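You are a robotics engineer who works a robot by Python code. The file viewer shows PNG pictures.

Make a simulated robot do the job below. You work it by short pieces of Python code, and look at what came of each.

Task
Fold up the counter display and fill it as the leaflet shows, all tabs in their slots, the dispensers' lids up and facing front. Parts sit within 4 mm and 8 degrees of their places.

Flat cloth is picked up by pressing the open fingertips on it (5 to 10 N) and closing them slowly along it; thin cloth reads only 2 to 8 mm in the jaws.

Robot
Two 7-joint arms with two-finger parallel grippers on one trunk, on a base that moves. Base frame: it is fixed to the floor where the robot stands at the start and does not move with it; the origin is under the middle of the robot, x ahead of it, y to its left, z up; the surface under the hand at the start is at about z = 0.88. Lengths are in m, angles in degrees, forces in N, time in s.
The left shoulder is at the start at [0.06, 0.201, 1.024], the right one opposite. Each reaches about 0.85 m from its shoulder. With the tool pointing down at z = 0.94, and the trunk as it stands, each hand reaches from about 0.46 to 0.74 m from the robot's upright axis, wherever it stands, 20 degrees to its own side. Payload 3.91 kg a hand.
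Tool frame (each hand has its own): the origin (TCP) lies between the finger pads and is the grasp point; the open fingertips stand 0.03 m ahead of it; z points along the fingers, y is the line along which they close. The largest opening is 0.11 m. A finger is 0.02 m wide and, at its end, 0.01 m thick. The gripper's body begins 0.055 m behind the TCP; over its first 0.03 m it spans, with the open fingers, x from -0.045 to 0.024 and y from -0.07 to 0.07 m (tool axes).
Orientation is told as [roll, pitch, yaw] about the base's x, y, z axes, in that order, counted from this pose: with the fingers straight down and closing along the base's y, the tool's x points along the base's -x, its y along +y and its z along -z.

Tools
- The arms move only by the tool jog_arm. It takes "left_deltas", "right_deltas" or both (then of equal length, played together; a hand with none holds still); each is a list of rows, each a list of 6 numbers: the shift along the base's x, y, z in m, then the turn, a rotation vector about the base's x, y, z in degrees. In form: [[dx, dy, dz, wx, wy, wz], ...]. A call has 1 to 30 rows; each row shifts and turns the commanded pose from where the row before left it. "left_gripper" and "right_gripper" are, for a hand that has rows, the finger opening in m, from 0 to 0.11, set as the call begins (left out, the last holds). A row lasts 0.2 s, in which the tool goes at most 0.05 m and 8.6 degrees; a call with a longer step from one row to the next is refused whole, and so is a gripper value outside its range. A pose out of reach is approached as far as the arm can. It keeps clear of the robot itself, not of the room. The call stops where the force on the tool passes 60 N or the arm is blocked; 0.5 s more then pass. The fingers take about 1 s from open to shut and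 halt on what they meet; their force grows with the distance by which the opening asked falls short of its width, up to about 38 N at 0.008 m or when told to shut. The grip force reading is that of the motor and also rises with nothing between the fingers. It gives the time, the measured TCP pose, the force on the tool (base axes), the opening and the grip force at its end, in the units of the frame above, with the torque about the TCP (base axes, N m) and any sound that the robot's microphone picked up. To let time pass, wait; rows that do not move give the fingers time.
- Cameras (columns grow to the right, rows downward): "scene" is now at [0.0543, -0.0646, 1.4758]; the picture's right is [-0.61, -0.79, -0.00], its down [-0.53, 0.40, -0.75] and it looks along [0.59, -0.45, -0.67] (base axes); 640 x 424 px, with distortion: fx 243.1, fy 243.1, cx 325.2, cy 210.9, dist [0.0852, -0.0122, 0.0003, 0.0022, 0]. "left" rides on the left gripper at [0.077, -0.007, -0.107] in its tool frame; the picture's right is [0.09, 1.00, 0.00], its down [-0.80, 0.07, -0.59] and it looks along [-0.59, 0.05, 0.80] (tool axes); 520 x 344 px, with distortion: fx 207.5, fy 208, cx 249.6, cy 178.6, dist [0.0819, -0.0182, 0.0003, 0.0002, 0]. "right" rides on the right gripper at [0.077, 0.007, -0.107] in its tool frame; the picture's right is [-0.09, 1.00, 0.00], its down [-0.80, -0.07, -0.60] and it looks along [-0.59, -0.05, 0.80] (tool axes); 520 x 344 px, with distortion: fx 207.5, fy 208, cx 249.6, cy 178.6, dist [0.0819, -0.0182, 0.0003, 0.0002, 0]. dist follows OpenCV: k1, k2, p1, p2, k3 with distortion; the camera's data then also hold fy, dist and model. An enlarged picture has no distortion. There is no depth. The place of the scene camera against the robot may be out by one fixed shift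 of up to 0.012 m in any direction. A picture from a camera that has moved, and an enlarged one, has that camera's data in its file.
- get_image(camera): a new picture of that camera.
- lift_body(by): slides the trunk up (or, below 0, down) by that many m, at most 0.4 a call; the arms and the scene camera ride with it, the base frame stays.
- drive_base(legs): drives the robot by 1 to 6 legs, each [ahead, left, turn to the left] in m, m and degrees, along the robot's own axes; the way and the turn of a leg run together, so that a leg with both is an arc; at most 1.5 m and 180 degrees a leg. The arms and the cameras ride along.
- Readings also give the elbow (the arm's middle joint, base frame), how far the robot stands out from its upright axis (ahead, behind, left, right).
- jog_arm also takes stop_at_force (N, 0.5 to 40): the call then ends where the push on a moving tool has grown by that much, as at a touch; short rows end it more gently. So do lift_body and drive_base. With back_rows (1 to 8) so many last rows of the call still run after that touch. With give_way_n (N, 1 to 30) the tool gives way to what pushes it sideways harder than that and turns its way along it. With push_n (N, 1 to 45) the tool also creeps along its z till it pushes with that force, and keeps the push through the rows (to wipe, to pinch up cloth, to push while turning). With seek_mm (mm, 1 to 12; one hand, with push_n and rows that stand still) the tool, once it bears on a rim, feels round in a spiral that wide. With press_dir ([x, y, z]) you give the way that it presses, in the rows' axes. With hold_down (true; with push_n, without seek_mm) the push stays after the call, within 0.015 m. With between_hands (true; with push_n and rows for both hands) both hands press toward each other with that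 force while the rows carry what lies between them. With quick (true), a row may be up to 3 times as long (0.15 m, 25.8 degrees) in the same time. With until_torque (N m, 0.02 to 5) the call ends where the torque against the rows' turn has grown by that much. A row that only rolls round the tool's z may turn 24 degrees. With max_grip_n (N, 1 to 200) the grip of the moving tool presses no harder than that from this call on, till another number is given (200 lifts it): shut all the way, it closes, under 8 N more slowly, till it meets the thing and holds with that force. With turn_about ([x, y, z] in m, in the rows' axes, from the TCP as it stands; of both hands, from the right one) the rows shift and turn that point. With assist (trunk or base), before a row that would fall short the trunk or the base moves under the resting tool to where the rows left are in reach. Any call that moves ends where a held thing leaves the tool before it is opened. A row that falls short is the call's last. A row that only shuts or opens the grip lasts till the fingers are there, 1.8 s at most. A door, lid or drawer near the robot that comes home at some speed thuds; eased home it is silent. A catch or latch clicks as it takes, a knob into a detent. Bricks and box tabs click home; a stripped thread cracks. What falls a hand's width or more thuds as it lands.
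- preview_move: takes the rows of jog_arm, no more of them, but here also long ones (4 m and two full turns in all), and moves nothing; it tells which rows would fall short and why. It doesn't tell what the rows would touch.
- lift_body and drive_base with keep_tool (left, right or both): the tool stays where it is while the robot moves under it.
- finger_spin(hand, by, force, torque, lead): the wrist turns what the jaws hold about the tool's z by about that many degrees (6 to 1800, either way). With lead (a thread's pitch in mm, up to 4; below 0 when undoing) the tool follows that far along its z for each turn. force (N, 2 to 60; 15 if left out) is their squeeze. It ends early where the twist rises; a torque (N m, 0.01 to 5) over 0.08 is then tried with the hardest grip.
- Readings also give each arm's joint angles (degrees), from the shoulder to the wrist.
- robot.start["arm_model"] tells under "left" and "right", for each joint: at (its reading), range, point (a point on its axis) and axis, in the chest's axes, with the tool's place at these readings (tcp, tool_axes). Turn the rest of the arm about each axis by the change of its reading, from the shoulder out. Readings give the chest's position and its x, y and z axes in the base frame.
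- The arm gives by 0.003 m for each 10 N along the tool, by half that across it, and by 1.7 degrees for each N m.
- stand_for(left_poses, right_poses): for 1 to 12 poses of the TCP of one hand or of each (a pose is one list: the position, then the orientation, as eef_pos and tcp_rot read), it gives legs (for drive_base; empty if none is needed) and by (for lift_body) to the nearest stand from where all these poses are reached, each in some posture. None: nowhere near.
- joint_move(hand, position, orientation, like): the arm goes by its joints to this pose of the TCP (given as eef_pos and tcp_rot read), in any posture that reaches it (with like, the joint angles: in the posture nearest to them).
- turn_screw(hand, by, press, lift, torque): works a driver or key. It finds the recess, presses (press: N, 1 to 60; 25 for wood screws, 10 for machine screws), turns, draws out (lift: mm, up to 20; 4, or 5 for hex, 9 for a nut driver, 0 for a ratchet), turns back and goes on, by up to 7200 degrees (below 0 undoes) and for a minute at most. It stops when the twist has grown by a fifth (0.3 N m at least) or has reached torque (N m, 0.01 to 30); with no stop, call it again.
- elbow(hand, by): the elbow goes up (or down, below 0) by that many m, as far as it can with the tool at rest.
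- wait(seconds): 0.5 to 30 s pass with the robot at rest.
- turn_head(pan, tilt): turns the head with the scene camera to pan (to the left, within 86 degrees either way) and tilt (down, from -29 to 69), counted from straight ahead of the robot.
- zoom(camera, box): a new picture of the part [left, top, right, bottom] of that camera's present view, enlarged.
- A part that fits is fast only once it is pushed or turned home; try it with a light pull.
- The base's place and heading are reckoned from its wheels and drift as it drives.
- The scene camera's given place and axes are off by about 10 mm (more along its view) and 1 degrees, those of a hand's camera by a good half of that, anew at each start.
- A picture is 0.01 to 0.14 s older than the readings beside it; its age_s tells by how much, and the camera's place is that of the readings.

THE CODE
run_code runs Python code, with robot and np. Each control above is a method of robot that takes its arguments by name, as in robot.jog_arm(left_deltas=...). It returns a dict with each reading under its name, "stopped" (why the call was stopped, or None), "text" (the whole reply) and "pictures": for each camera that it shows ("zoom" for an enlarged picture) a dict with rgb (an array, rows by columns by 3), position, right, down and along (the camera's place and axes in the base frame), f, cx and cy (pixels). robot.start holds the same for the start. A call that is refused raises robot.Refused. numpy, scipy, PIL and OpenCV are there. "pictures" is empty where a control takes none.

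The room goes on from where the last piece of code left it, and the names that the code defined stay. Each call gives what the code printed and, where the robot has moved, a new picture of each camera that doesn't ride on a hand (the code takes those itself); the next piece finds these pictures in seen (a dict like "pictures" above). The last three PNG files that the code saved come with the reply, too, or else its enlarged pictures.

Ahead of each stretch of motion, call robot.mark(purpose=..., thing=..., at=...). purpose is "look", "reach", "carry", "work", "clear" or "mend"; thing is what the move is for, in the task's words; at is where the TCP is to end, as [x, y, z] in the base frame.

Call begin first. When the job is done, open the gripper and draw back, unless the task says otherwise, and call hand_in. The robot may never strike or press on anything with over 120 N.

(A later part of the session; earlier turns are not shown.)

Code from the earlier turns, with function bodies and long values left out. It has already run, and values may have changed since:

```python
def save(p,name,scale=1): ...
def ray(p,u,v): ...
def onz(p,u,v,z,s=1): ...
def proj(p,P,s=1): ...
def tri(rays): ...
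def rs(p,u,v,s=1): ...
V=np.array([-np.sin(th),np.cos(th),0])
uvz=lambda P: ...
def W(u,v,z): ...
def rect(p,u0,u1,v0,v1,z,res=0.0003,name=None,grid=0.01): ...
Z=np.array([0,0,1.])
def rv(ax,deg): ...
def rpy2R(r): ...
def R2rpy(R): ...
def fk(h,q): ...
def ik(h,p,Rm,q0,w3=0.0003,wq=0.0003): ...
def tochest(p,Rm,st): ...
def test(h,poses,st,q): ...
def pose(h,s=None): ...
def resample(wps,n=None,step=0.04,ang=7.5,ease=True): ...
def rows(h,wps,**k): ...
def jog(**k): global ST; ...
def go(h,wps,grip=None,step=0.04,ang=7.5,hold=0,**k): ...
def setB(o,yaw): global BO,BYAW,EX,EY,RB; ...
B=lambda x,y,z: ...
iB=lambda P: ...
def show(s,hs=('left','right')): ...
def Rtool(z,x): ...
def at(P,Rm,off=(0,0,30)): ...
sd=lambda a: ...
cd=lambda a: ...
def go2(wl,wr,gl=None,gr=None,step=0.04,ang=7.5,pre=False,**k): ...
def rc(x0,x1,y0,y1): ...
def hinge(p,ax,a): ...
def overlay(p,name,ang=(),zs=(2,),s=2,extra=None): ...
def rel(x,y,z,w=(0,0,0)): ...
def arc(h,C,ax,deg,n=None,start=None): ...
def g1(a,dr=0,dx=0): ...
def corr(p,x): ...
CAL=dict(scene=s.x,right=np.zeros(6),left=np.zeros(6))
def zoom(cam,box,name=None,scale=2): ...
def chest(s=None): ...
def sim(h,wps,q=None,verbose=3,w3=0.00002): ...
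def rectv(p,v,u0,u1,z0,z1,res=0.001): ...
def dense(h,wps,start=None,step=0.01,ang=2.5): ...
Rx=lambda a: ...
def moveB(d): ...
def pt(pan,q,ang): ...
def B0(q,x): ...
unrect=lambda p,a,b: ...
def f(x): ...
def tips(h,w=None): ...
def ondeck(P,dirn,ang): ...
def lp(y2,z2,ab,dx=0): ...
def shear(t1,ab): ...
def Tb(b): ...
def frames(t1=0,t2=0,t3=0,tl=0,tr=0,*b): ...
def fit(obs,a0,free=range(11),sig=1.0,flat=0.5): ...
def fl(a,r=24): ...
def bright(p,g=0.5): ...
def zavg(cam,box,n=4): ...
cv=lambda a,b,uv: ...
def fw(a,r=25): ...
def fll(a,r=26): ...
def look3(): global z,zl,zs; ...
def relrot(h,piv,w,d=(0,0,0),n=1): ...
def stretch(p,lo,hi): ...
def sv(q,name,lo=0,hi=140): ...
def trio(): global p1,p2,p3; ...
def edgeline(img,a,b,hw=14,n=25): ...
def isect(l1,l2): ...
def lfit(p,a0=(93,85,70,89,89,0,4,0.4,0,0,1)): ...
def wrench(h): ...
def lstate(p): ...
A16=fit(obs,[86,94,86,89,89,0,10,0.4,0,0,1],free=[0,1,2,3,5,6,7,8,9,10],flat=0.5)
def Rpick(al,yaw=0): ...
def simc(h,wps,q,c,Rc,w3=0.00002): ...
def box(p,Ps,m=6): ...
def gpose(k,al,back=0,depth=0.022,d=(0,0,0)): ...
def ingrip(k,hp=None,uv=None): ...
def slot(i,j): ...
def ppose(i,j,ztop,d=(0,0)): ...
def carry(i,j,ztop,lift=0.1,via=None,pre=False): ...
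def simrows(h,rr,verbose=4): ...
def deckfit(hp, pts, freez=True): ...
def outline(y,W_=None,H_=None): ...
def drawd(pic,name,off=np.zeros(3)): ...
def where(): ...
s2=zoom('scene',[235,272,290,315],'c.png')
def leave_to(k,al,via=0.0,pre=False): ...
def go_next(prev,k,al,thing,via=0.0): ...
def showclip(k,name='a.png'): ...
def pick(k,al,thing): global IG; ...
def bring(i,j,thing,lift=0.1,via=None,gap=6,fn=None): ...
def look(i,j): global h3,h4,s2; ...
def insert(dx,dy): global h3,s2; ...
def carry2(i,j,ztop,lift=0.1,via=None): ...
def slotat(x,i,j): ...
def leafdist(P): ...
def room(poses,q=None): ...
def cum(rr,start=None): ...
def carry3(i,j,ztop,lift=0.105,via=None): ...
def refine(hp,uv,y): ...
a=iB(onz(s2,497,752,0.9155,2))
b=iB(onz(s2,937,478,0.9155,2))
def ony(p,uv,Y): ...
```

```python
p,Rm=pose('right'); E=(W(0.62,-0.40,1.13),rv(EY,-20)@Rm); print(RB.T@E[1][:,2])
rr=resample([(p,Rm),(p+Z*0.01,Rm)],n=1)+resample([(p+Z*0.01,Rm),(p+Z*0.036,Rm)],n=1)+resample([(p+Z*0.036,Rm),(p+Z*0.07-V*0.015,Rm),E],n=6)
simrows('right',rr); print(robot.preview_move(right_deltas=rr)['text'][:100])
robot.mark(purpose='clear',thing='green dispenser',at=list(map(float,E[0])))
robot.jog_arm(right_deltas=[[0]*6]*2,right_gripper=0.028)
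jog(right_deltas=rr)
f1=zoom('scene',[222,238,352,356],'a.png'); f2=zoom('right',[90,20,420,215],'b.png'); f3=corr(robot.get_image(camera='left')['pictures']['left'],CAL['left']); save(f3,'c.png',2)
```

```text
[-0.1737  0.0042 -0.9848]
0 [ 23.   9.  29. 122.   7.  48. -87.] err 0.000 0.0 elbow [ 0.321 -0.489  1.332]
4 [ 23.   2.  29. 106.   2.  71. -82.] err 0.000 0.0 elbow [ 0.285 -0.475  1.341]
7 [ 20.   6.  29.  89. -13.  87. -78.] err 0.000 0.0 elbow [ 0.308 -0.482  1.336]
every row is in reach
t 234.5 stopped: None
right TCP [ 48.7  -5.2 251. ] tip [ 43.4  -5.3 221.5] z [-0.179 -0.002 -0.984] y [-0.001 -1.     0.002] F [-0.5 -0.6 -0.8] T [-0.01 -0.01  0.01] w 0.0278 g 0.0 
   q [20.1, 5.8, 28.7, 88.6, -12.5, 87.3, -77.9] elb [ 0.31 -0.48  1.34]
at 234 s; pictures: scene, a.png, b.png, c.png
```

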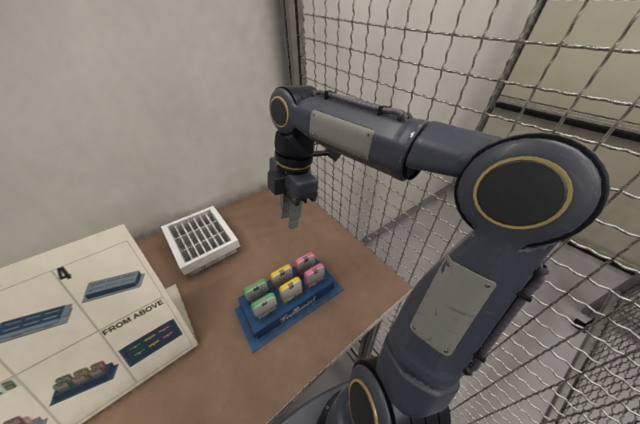

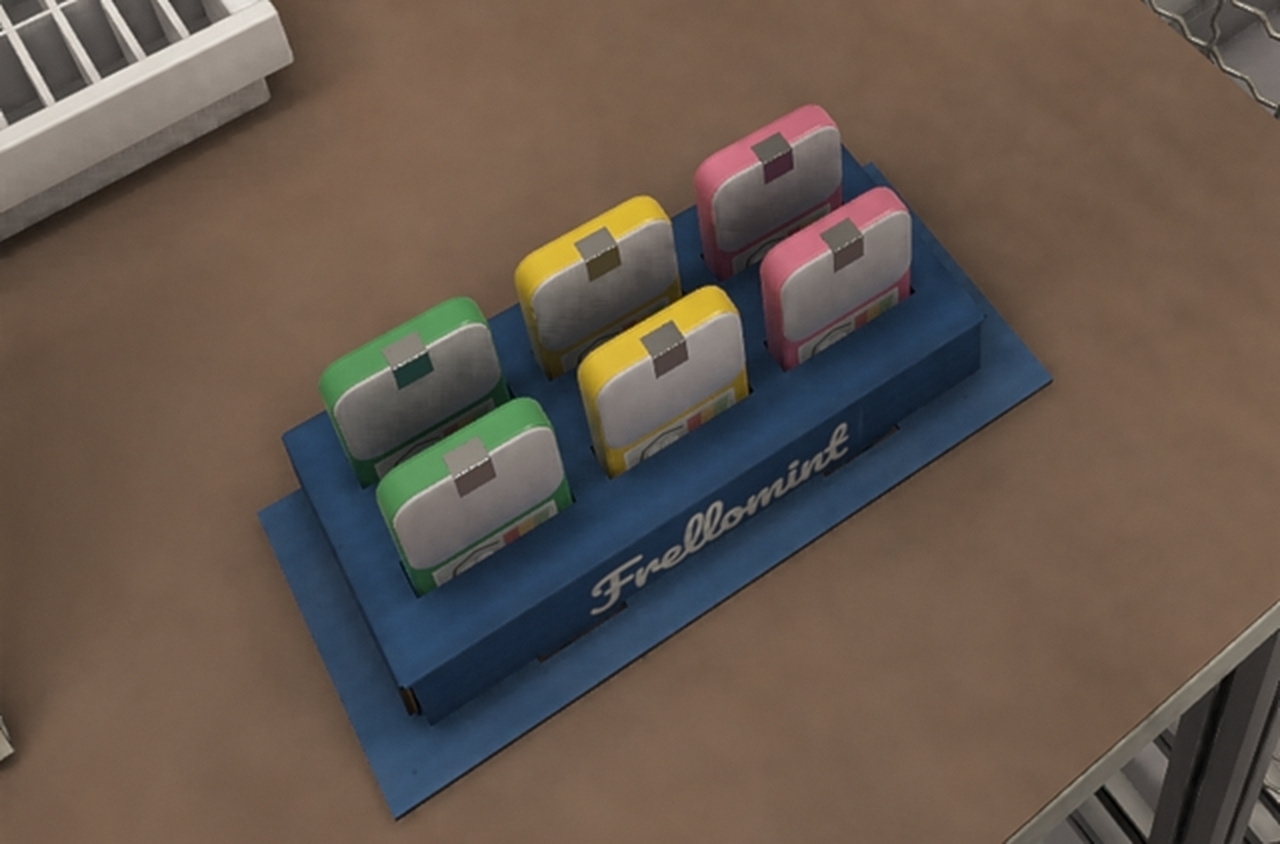

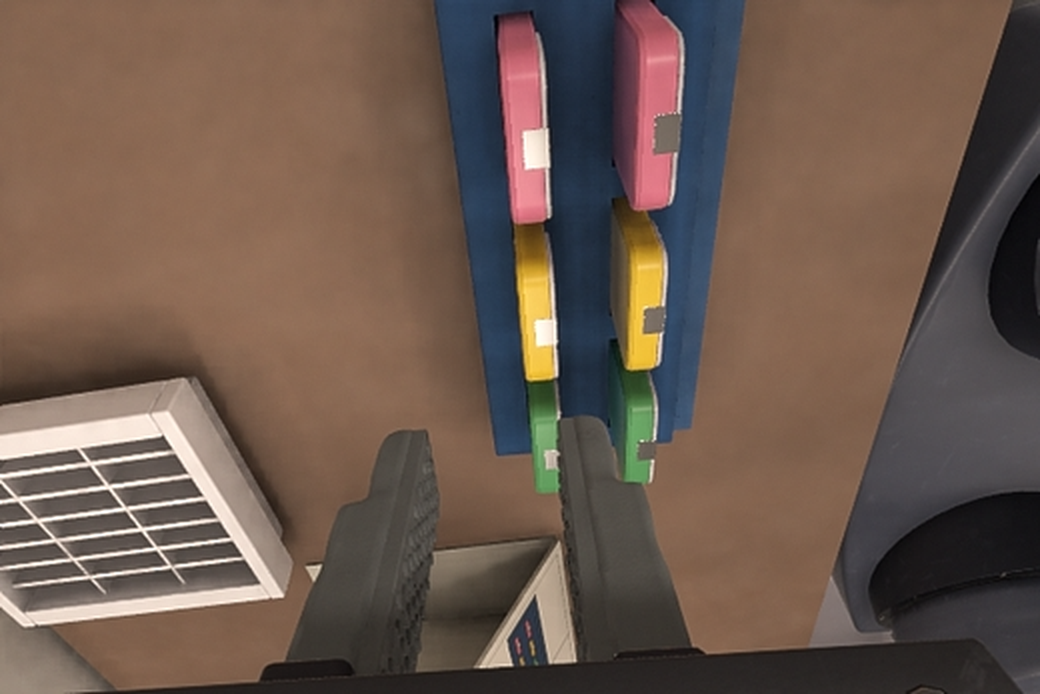

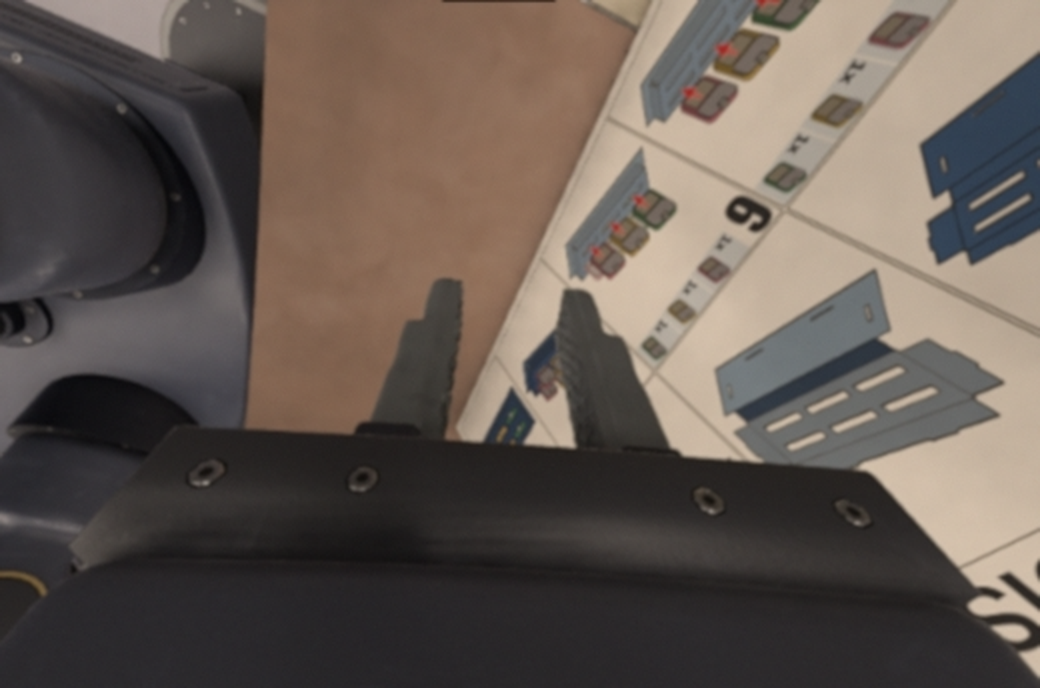

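```python
obs=[(f1,'base',(-128,-119,2.4),(396,818)),(f1,'base',(128,-119,2.4),(1053,379)),(f1,'base',(-128,0,2.4),(257,515)),(f1,'base',(128,0,2.4),(873,162))]
Af=fit(obs,A16,free=[5,6,10],sig=0.01,flat=0)
F=np.linalg.inv(frames(*Af)['base'])
C={('green',0):((406,351),(553,460)),('yellow',0):((595,244),(545,332)),('pink',0):((770,146),(536,148)),('green',1):((467,458),(646,451)),('yellow',1):((663,338),(654,320)),('pink',1):((841,233),(667,134))}
for (c,j),(a,b) in C.items():
    P,e=tri([rs(f1,*a,2),rs(f2,*b,2)]); i={'green':-1,'yellow':0,'pink':1}[c]
    Ph=iB(onz(f2,*b,0.9700,2)); Ps=(F@np.r_[iB(onz(f1,*a,0.970,2)),1])[:3]
    print(c,'back' if j==0 else 'front','tri',np.round(iB(P),1),'hand',np.round(Ph[:2],1),'scene vs base: dx %.1f dy %.1f'%(Ps[0]-68*i,Ps[1]+3.2+28+44*j))
print('hand cam base corner',np.round(iB(onz(f2,690,429,0.8826,2)),1))
q=zavg('scene',[258,292,330,340]); sv(q,'a.png',0,150)
```

```text
angles [86.1 93.3 87.8 89.  89. ] base [ 0.    5.18  0.08  0.21 -0.24  0.33] offs [-0. -0.  0.] 
res mm [ 0.7  0.1 -0.8  0.8  1.3 -0.7 -1.2  0.5]
green back tri [-68.7 -23.6  90.6] hand [-70.3 -22.8] scene vs base: dx -0.4 dy 2.2
yellow back tri [ -0.9 -22.7  90.4] hand [ -1.6 -22.4] scene vs base: dx -0.4 dy 3.2
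pink back tri [ 67.7 -22.9  91.5] hand [ 67.2 -22.9] scene vs base: dx 0.9 dy 3.9
green front tri [-68.  -67.9  90.5] hand [-69.4 -67.2] scene vs base: dx 0.2 dy 1.6
yellow front tri [  0.4 -66.8  91.1] hand [ -0.7 -66.6] scene vs base: dx 1.0 dy 3.1
pink front tri [ 68.1 -66.6  91.6] hand [ 67.1 -66.5] scene vs base: dx 1.6 dy 3.4
hand cam base corner [-128.8 -111.3    2.6]
at 234 s; pictures: a.png
```

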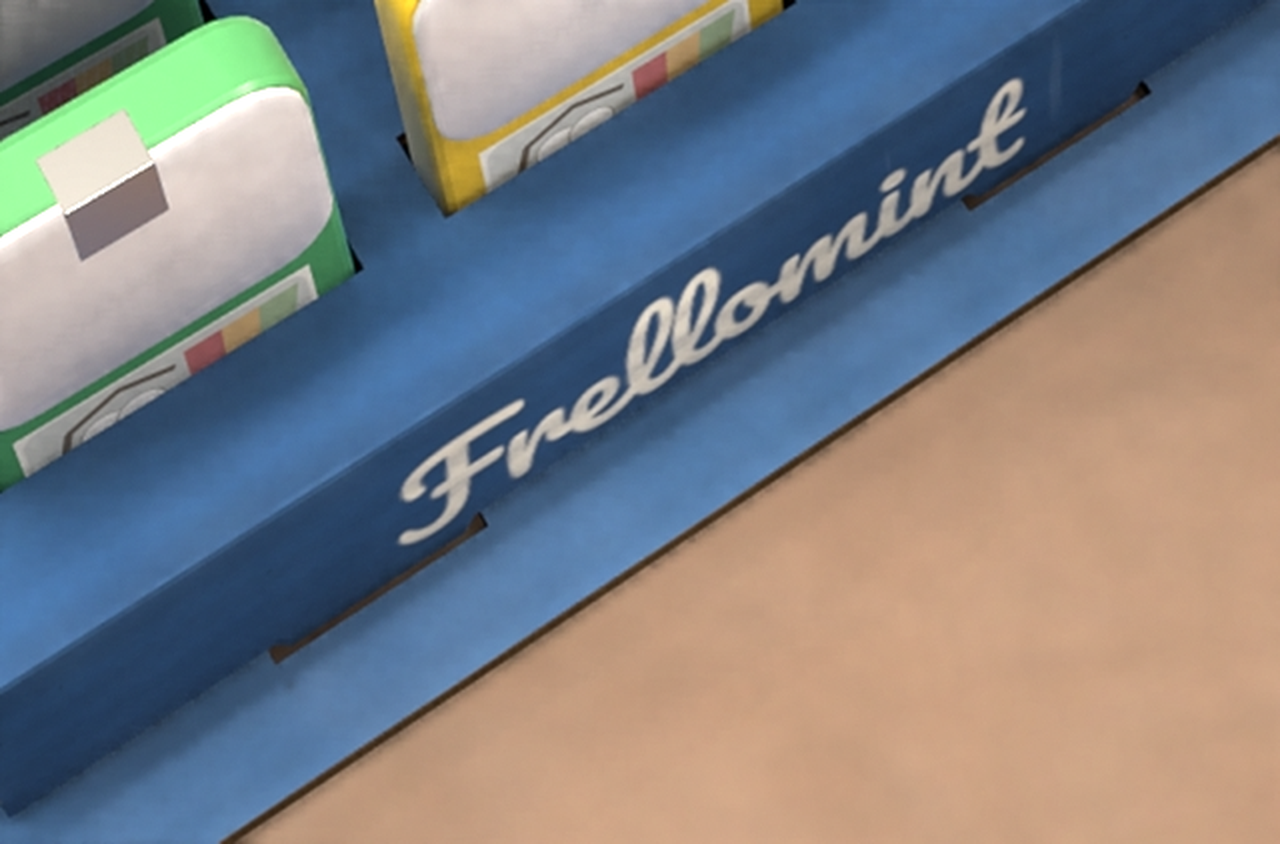

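Request:
hand_in()

```text
Handed in.
```

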